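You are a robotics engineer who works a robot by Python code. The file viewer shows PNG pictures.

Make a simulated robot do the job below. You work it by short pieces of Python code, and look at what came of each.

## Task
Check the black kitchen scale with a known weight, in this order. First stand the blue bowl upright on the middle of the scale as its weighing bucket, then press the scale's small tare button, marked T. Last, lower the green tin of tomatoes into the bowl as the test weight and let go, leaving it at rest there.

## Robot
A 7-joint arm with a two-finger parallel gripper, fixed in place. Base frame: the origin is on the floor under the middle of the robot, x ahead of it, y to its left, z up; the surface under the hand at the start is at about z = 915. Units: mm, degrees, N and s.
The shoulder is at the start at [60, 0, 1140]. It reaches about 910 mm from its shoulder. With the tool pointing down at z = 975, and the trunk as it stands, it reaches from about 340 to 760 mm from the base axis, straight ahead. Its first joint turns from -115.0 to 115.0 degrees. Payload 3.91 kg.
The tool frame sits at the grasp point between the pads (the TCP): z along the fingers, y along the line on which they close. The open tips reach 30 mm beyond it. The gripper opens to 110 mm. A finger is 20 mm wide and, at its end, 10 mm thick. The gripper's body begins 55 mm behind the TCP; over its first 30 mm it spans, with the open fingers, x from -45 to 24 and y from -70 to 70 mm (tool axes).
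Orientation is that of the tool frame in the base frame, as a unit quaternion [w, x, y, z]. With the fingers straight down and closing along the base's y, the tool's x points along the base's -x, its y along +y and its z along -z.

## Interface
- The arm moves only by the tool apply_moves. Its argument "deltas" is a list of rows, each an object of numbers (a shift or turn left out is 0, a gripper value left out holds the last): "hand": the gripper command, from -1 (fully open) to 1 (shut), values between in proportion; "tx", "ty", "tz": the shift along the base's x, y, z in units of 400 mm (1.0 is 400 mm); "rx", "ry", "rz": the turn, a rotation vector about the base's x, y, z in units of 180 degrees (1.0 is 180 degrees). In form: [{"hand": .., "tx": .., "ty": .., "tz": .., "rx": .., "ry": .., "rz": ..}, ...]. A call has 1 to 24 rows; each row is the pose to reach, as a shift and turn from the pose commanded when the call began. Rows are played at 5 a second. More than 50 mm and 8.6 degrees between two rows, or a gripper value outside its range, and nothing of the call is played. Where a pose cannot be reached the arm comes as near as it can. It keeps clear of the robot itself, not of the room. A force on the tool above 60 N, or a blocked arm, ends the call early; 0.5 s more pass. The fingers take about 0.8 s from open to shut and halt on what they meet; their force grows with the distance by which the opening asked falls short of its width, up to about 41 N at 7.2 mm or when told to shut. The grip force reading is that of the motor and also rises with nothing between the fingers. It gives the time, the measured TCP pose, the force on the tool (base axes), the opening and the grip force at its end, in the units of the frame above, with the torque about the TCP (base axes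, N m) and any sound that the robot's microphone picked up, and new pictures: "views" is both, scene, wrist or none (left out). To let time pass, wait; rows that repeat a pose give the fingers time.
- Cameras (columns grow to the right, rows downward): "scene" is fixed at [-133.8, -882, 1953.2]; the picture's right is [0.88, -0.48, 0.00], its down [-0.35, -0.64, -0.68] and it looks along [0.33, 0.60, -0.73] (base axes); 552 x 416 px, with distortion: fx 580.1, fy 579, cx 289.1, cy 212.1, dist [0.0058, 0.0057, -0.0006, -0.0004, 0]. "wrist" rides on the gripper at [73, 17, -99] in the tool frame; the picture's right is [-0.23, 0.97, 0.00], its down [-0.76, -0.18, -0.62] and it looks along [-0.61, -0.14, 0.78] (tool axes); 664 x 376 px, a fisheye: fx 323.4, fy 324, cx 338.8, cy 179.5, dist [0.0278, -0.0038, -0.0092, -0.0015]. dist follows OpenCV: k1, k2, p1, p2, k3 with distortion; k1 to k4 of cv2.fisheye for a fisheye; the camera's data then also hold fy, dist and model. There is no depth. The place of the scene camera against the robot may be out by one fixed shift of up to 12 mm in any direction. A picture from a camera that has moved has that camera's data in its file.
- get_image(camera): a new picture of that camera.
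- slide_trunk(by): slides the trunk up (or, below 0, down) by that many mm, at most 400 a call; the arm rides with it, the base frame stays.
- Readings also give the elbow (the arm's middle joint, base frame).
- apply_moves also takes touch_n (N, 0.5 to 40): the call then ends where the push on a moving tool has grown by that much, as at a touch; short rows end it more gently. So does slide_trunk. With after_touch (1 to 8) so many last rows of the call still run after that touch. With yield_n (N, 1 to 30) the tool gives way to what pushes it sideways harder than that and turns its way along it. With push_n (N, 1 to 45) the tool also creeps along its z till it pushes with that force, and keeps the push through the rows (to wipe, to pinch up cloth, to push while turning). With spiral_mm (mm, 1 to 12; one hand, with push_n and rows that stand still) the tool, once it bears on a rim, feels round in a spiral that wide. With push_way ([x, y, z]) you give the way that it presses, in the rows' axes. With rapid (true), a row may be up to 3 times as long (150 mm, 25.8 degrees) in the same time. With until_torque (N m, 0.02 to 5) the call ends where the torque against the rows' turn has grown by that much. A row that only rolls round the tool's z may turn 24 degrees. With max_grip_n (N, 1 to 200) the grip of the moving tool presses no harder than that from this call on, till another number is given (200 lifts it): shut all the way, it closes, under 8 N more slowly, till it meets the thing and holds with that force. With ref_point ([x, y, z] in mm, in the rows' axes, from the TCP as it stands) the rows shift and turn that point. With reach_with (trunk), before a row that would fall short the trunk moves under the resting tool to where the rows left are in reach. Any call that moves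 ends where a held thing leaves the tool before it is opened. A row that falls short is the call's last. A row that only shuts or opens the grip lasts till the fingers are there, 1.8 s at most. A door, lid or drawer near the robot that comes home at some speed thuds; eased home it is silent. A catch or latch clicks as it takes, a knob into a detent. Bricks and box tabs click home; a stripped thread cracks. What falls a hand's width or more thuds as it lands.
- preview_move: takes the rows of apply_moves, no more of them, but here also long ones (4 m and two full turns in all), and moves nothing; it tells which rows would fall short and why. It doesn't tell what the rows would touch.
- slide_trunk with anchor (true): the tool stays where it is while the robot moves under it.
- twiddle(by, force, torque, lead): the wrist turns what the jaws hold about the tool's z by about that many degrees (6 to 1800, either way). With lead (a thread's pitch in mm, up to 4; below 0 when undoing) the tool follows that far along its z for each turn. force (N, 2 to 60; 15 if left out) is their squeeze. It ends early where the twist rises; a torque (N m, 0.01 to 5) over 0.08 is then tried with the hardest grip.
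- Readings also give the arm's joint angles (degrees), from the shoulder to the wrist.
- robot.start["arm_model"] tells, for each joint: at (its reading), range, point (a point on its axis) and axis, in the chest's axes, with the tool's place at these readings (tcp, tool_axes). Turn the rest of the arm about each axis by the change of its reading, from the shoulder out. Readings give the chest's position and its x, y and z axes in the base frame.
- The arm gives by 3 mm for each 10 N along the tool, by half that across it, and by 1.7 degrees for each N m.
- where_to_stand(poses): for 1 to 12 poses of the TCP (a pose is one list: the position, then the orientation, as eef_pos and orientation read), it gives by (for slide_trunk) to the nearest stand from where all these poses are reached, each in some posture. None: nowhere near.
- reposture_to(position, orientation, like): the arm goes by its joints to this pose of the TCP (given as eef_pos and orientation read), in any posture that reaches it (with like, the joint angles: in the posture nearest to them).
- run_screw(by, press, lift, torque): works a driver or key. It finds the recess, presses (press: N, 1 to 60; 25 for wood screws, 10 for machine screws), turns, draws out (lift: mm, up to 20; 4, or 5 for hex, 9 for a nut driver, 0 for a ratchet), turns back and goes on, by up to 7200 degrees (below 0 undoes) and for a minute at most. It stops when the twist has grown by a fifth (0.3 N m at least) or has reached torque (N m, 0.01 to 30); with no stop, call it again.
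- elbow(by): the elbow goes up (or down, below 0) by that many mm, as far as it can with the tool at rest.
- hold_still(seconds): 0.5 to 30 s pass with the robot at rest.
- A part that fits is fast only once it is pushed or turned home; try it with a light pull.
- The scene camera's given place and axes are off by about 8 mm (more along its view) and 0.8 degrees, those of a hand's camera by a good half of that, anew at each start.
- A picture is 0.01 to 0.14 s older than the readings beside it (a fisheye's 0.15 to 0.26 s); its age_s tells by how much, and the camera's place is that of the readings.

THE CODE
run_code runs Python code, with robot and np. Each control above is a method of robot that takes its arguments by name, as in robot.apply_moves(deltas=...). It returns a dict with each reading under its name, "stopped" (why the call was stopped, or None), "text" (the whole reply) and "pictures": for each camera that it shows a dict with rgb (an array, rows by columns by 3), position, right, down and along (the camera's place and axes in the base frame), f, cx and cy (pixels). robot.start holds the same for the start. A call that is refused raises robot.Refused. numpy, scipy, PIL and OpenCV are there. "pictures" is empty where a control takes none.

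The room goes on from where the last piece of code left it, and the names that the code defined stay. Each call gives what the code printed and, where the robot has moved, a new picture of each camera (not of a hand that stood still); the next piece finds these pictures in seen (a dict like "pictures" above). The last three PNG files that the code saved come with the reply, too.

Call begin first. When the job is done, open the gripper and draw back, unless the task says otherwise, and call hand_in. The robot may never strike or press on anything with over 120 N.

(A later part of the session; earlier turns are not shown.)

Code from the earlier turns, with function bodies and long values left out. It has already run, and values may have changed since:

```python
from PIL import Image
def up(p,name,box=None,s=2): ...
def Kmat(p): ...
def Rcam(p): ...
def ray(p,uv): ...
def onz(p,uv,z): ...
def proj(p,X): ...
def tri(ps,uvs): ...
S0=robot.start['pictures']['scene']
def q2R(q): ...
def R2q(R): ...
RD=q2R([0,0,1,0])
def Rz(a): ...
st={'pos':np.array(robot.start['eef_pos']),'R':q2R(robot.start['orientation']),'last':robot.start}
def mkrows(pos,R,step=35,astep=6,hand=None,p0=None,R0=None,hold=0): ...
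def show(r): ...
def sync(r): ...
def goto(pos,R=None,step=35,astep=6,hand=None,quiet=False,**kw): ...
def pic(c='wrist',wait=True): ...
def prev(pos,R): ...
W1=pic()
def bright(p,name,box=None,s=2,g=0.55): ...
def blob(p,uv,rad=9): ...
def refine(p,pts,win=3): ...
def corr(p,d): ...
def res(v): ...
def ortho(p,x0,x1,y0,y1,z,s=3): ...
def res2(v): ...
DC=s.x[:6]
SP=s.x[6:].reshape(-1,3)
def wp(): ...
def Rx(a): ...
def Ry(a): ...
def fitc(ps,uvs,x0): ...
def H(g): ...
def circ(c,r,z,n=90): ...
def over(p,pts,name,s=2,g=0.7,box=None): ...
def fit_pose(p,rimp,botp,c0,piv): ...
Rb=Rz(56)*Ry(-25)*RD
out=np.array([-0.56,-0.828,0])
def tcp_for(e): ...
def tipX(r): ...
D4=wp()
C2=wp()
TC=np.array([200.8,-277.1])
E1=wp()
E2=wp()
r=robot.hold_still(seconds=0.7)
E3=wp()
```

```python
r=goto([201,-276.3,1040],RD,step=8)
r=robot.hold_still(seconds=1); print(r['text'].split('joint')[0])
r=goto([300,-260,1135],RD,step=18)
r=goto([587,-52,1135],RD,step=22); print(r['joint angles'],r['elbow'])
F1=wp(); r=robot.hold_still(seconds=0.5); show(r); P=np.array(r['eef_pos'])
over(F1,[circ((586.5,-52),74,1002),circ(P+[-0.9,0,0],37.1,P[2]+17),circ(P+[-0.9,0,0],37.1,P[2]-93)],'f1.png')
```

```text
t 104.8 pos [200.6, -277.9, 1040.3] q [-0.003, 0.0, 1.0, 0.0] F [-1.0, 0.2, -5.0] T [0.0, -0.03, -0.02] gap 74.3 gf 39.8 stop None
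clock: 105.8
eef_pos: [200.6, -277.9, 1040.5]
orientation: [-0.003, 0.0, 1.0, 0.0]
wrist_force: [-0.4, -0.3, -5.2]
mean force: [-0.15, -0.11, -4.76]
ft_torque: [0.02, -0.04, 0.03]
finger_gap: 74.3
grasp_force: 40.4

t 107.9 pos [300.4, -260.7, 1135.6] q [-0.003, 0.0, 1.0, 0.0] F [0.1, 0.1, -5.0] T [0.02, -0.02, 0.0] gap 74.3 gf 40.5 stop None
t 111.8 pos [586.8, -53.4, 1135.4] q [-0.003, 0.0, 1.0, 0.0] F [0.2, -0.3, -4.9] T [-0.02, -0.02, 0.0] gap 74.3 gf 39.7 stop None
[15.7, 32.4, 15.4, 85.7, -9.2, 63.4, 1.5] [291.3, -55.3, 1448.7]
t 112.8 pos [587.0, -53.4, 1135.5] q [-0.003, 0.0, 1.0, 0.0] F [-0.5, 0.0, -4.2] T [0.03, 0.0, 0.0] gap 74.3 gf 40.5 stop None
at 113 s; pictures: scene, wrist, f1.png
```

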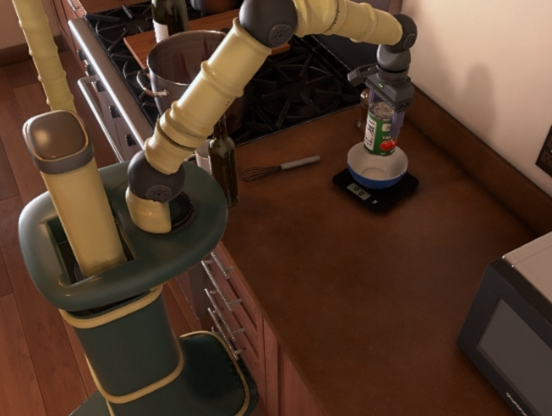

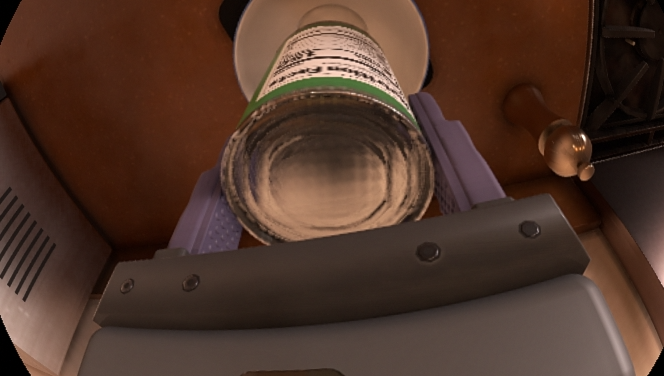

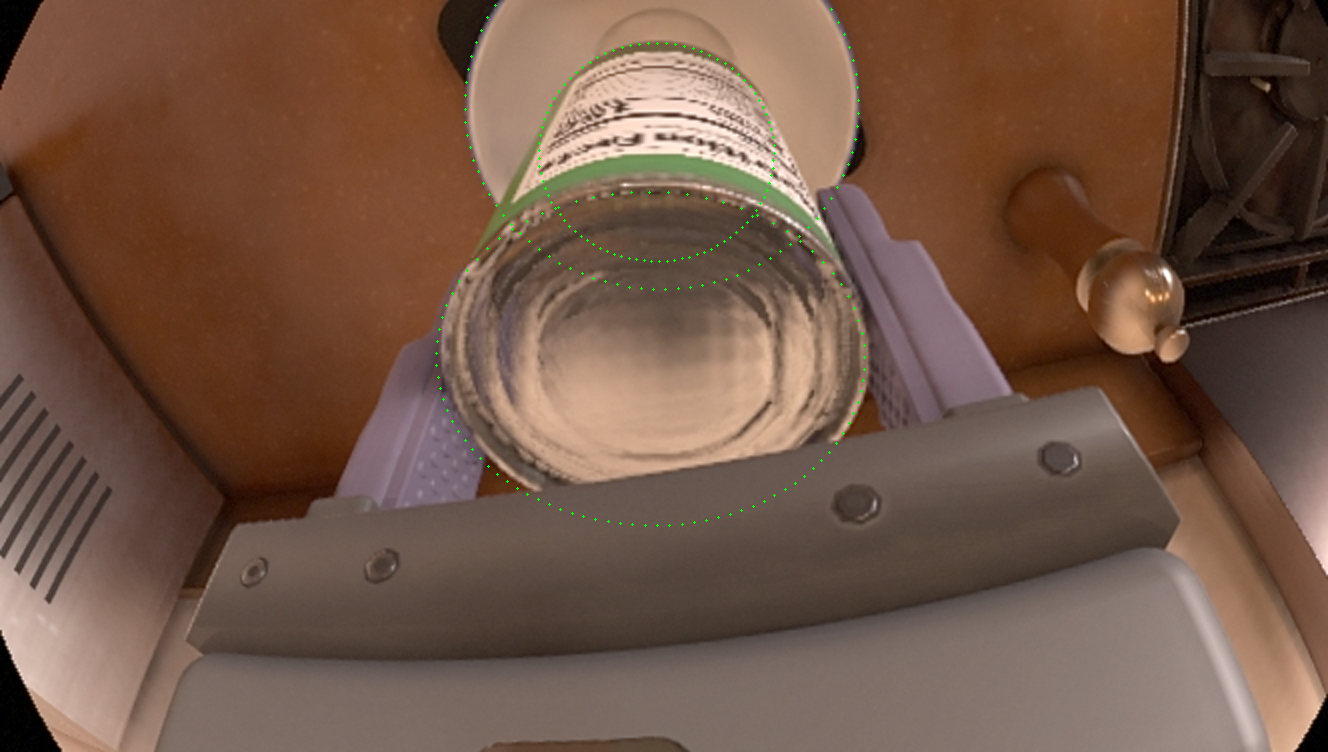

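```python
r=goto([588,-51.3,1062],RD,step=10,touch_n=3)
r=robot.hold_still(seconds=0.7); show(r)
if not r['stopped']:
    e=np.array([588,-52.])-np.array(r['eef_pos'][:2]); print(e)
    r=goto([st['pos'][0]+e[0]*0.7,st['pos'][1]+e[1]*0.7,1030],RD,step=1.5,touch_n=3)
r=robot.hold_still(seconds=1); print(r['text'].split('joint')[0])
F2=wp(); over(F2,[circ((586.5,-52),74,1002)],'f2.png')
S=pic('scene',False); up(S,'s.png',box=(310,100,450,220),s=6)
```

```text
t 116.3 pos [588.9, -51.5, 1061.6] q [-0.003, 0.0, 1.0, 0.0] F [0.1, 0.5, -5.1] T [0.01, 0.0, 0.02] gap 74.3 gf 40.5 stop None
t 117.0 pos [588.9, -51.5, 1061.7] q [-0.003, 0.0, 1.0, 0.0] F [-1.0, -0.4, -5.1] T [0.02, 0.02, 0.0] gap 74.3 gf 40.6 stop None
[-0.9 -0.5]
!!  clock: 120.9
eef_pos: [587.4, -52.8, 1038.5]
orientation: [-0.003, 0.0, 1.0, 0.0]
wrist_force: [-0.3, -0.1, -3.8]
ft_torque: [0.0, 0.0, -0.02]
finger_gap: 74.3
grasp_force: 39.9
joint angles: [14.5, 39.1, 13.4, 92.4, -11.0, 50.0, 3.2]
elbow: [329.4, -59.4, 1415.9]
joints allow a turn about the tool's z of: [220.0, -210.0]
trunk travel left (down, up): [-725.0, 265.0]
chest position: [0.7, 1.1, 1138.9]
chest axes: [[1.0, 0.0, -0.0004], [0.0, 1.0, 0.0], [0.0004, 0.0, 1.0]]
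stopped in row 17: the force on the tool changed by as much as was asked; the commanded pose now lies on the row's line, as far along as the tool got
clock: 121.9
eef_pos: [587.4, -52.8, 1038.5]
orientation: [-0.003, 0.0, 1.0, 0.0]
wrist_force: [-0.5, 0.3, -3.1]
mean force: [-0.43, -0.1, -4.17]
ft_torque: [0.03, -0.04, -0.02]
finger_gap: 74.3
grasp_force: 40.2
at 122 s; pictures: scene, wrist, f2.png, s.png
```

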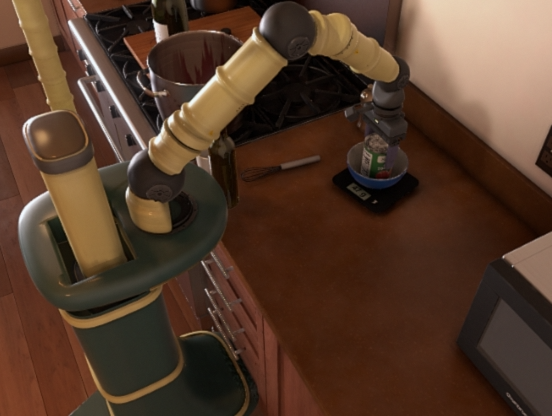

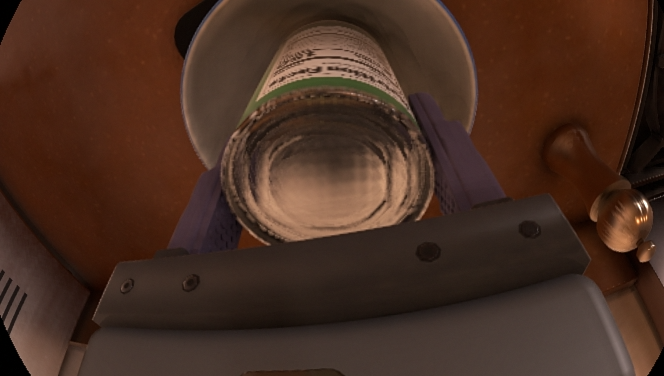

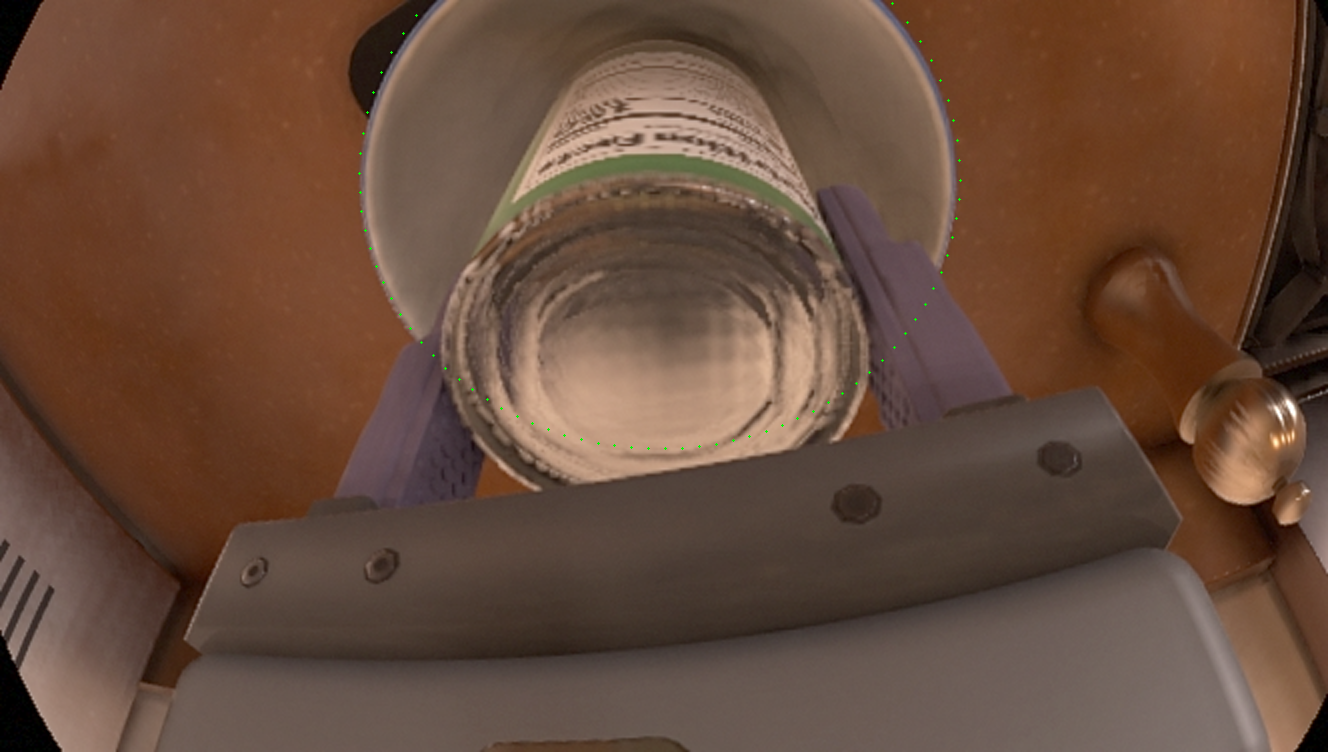

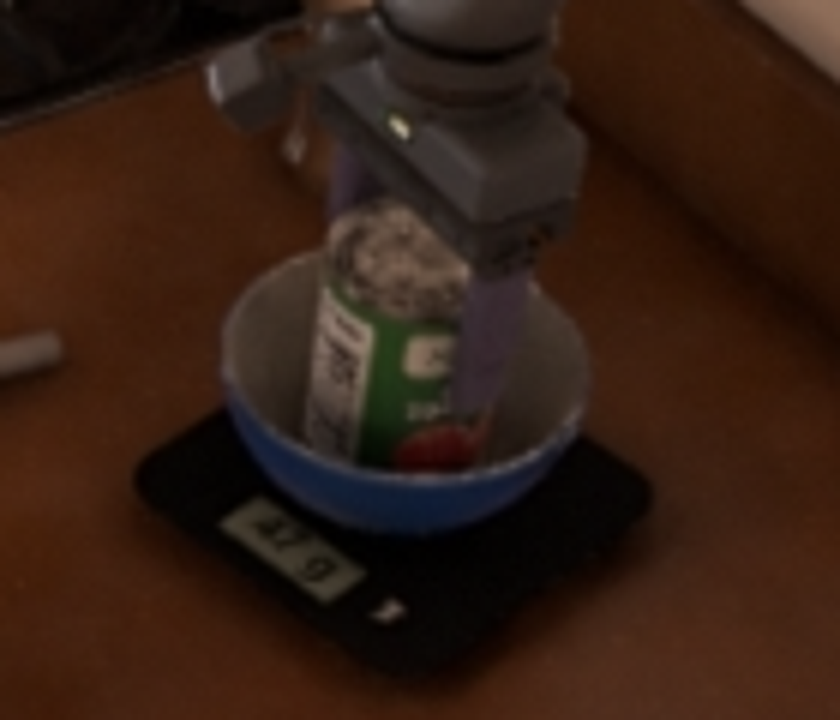

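```python
import re
def mf(r):
    m_=re.search(r'mean force: \[(.*?)\]',r['text']); return np.array([float(x) for x in m_.group(1).split(',')])
for i in range(8):
    r=goto(st['pos']+[0,0,-0.6],RD,step=1,quiet=True)
    r=robot.hold_still(seconds=0.8); f=mf(r); print(r['eef_pos'],f,r['ft_torque'])
    if f[2]>-1.0: break
S=pic('scene',False); up(S,'s.png',box=(310,100,450,220),s=6)
```

```text
[587.5, -52.7, 1038.8] [-0.75  0.   -3.99] [0.0, 0.04, 0.01]
[586.9, -52.4, 1038.4] [-0.42 -0.71 -3.12] [0.0, -0.03, 0.01]
[587.0, -52.4, 1038.4] [-1.08 -0.48 -2.14] [0.02, 0.03, 0.0]
[587.0, -52.5, 1038.3] [-1.24 -0.45 -1.95] [0.0, 0.04, -0.01]
[586.9, -52.6, 1038.3] [-1.11 -0.33  0.33] [0.03, 0.01, -0.01]
at 128 s; pictures: scene, wrist, s.png
```

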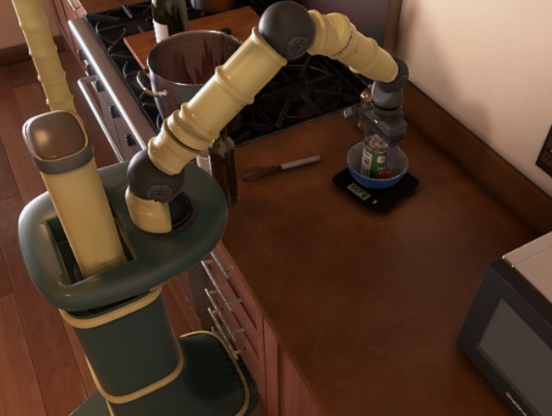

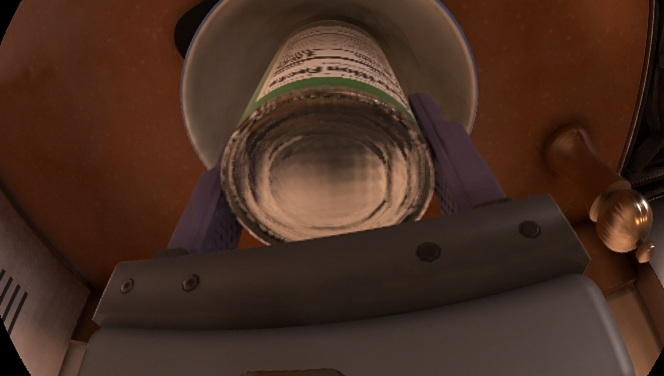

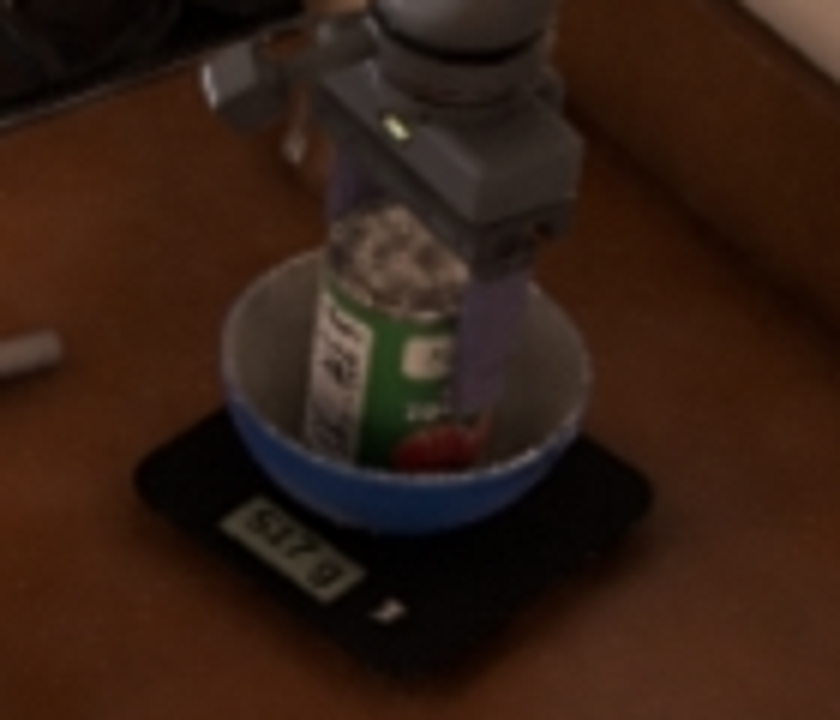

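```python
r=robot.apply_moves(deltas=[{'hand':H(g)} for g in (62,68,72,76,80,85,92,100,104,104)]); print(r['text'])
r=robot.hold_still(seconds=1.5); show(r)
S=pic('scene',False); up(S,'s.png',box=(310,100,450,220),s=6)
```

```text
clock: 131.2
eef_pos: [587.8, -52.1, 1039.6]
orientation: [-0.001, -0.001, 1.0, -0.002]
wrist_force: [-0.4, -0.2, -0.2]
mean force: [-0.1, -0.11, -1.27]
ft_torque: [-0.01, 0.02, 0.02]
finger_gap: 104.2
grasp_force: 0.0
joint angles: [14.3, 39.0, 13.2, 92.8, -11.2, 49.5, 3.4]
elbow: [327.4, -58.6, 1420.5]
joints allow a turn about the tool's z of: [220.0, -210.0]
trunk travel left (down, up): [-725.0, 265.0]
chest position: [0.3, 1.1, 1139.0]
chest axes: [[1.0, 0.0, -0.0001], [0.0, 1.0, 0.0], [0.0001, 0.0, 1.0]]
t 132.7 pos [587.9, -52.1, 1039.6] q [-0.001, -0.001, 1.0, -0.002] F [-0.2, -0.2, -0.8] T [-0.02, 0.01, 0.0] gap 104.2 gf 0.0 stop None
at 133 s; pictures: scene, wrist, s.png
```

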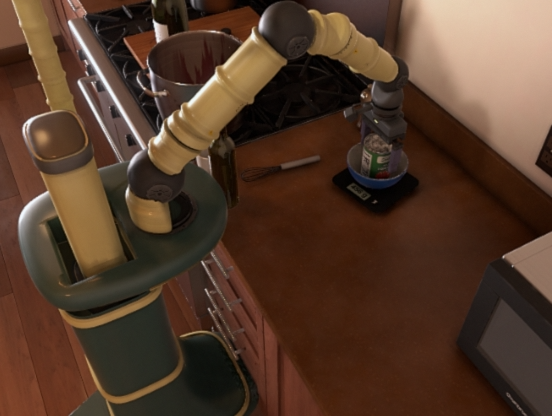

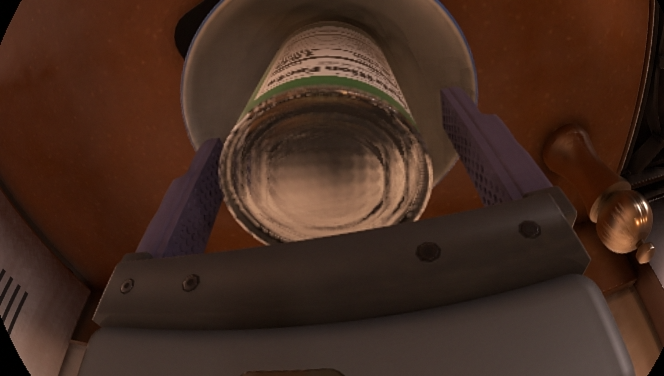

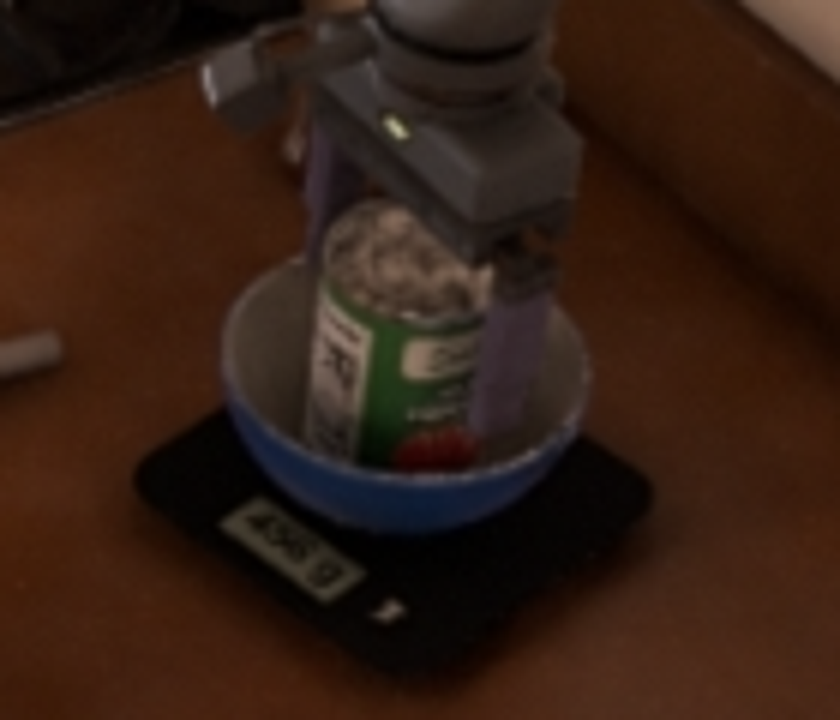

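```python
r=goto(st['pos']+[0,0,100],RD,step=14)
r=goto([450,-100,1150],RD,step=25,hand=-1.0)
r=goto([440,-95,1090],Rz(13)*Ry(-12)*RD,step=25)
G1=wp()
im=Image.fromarray((255*(G1['rgb']/255.)**0.7).astype(np.uint8)).rotate(180).resize((1328,752),Image.BICUBIC); im.save('g1.png')
r=goto([440,-130,1230],RD,step=25)
r=robot.hold_still(seconds=4); print(r['text'])
G2=wp(); over(G2,[circ((586.5,-52),74,1002),circ((586.5,-52),37,1055),[corr(W1,DC) and SP[4]]],'g2.png',s=4,box=(250,20,520,230))
S=pic('scene',False)
Image.fromarray(np.hstack([S0['rgb'],S['rgb']])).resize((1656,624),Image.BICUBIC).save('cmp.png')
```

```text
t 134.7 pos [588.1, -52.6, 1137.8] q [0.001, -0.001, 1.0, 0.002] F [-0.3, -0.3, 0.9] T [0.01, -0.01, 0.02] gap 104.2 gf 0.1 stop None
t 136.4 pos [451.3, -99.9, 1150.2] q [0.002, -0.001, 1.0, 0.002] F [0.5, -0.5, -0.9] T [0.01, 0.02, -0.01] gap 109.8 gf 0.0 stop None
t 137.5 pos [439.8, -94.2, 1092.4] q [0.106, -0.116, 0.987, 0.012] F [0.4, 0.8, -0.7] T [0.01, 0.0, 0.03] gap 109.8 gf 0.1 stop None
t 139.6 pos [440.4, -129.8, 1230.9] q [0.003, 0.001, 1.0, 0.001] F [0.6, 0.7, 0.1] T [0.02, -0.01, 0.01] gap 109.8 gf 0.1 stop None
clock: 143.6
eef_pos: [440.2, -129.6, 1231.0]
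orientation: [0.003, 0.001, 1.0, 0.001]
wrist_force: [-0.2, -0.2, -0.2]
mean force: [0.1, 0.02, 0.02]
ft_torque: [0.01, 0.02, 0.0]
finger_gap: 109.8
grasp_force: 0.1
joint angles: [30.5, 9.2, 13.2, 102.9, -2.0, 67.9, -16.6]
elbow: [149.3, -40.7, 1517.1]
trunk travel left (down, up): [-725.0, 265.0]
chest position: [0.4, 1.1, 1139.0]
chest axes: [[1.0, 0.0, -0.0001], [0.0, 1.0, 0.0], [0.0001, 0.0, 1.0]]
at 144 s; pictures: scene, wrist, g1.png, g2.png, cmp.png
```

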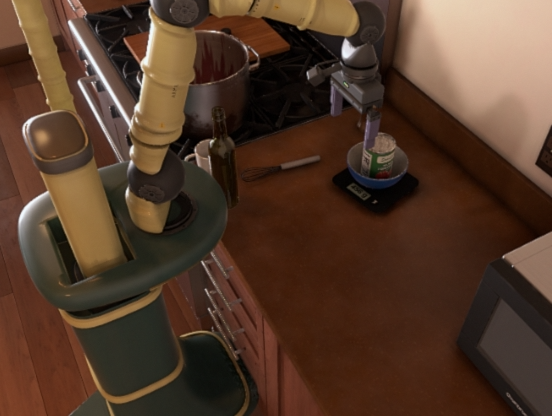

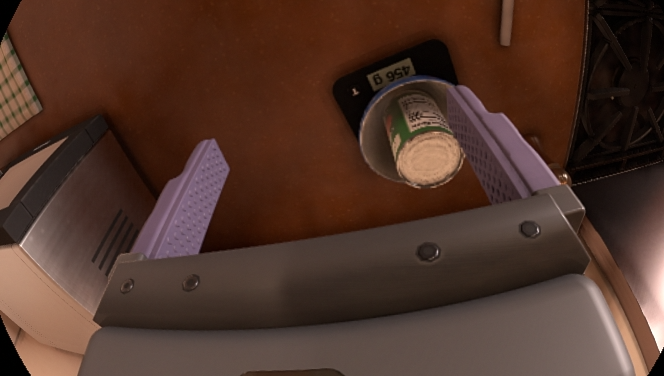

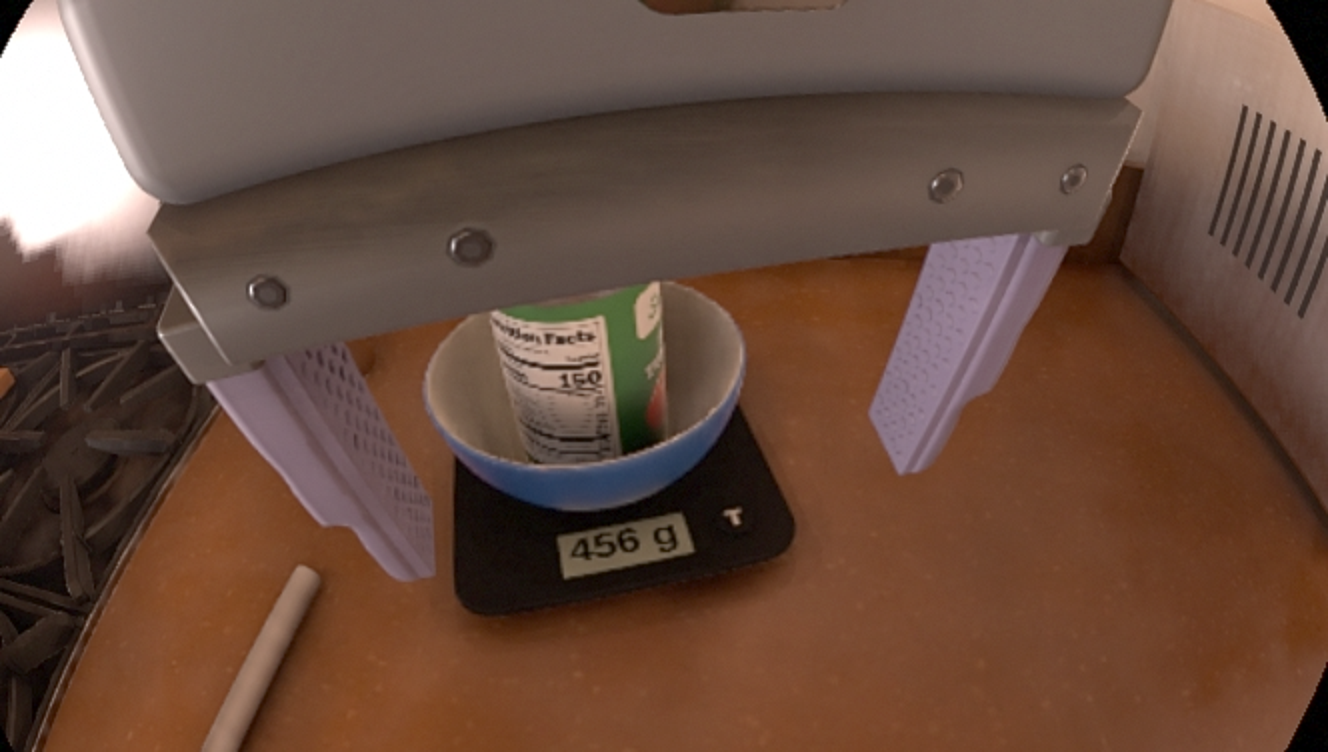

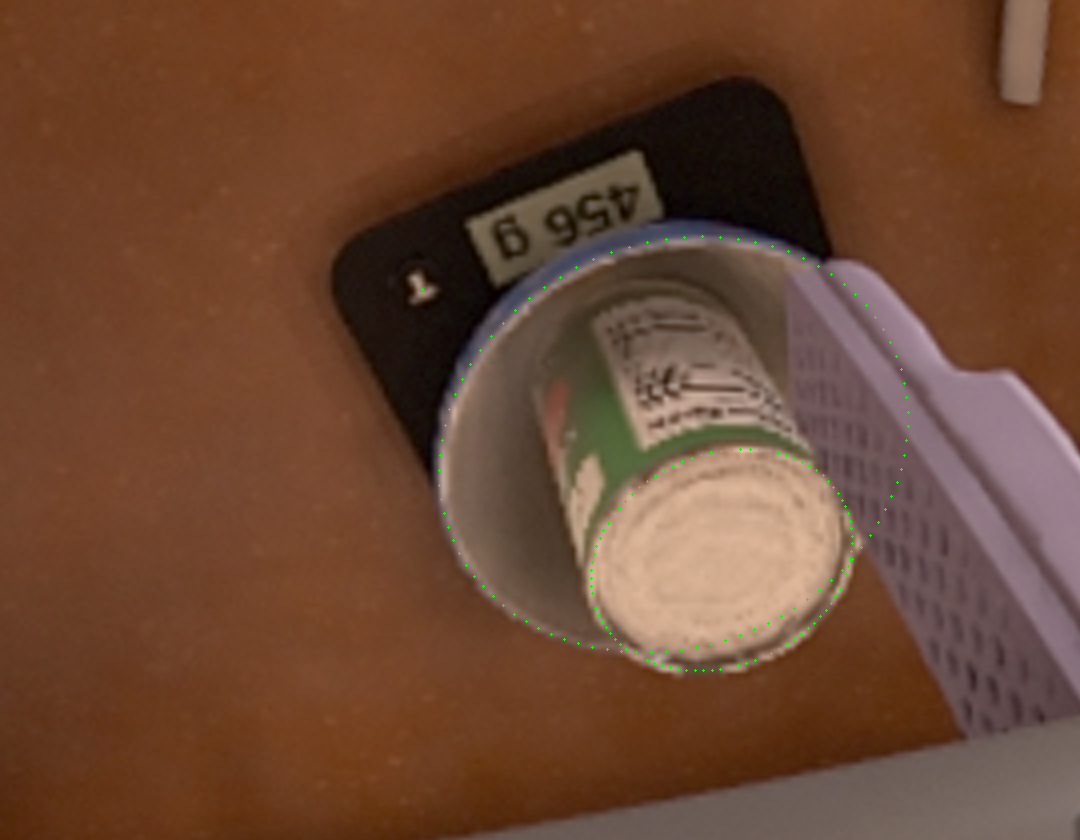

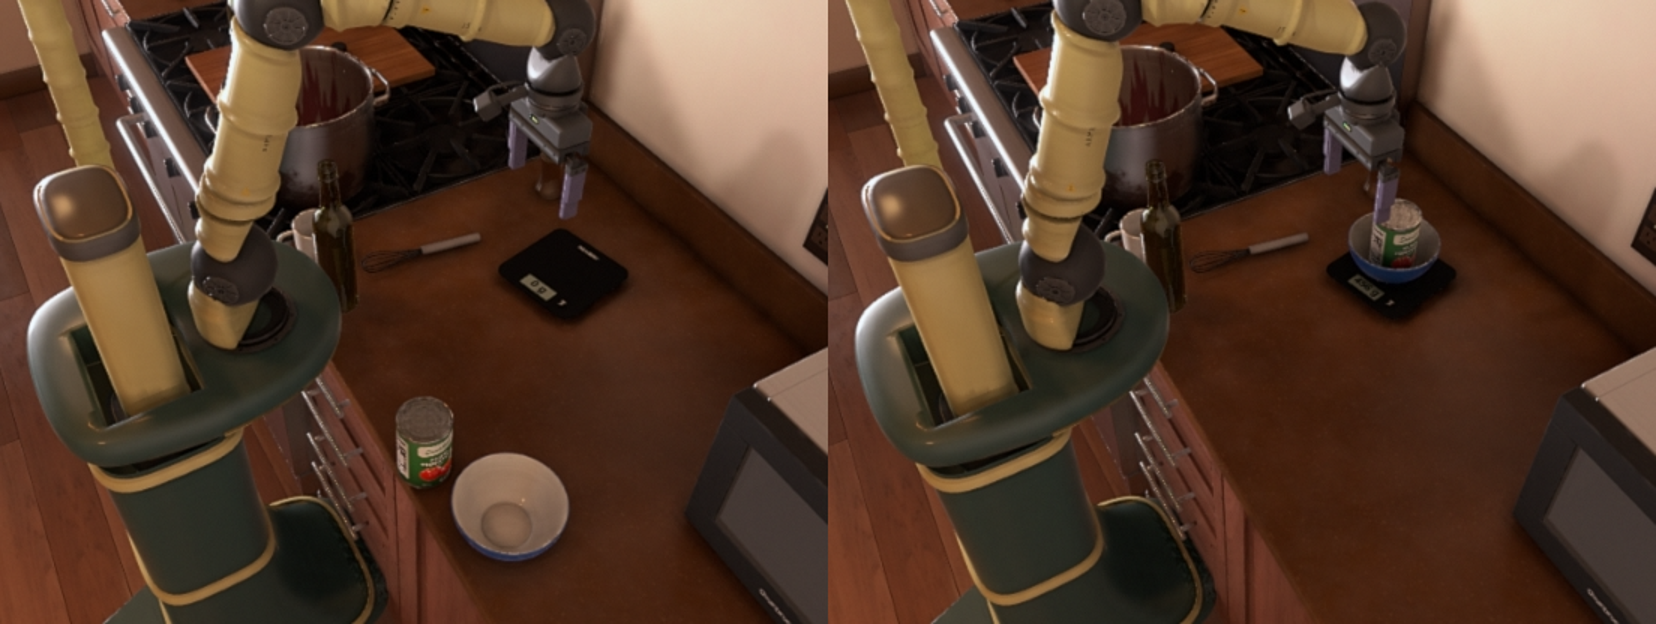

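Request:
hand_in()

```text
Handed in.
```

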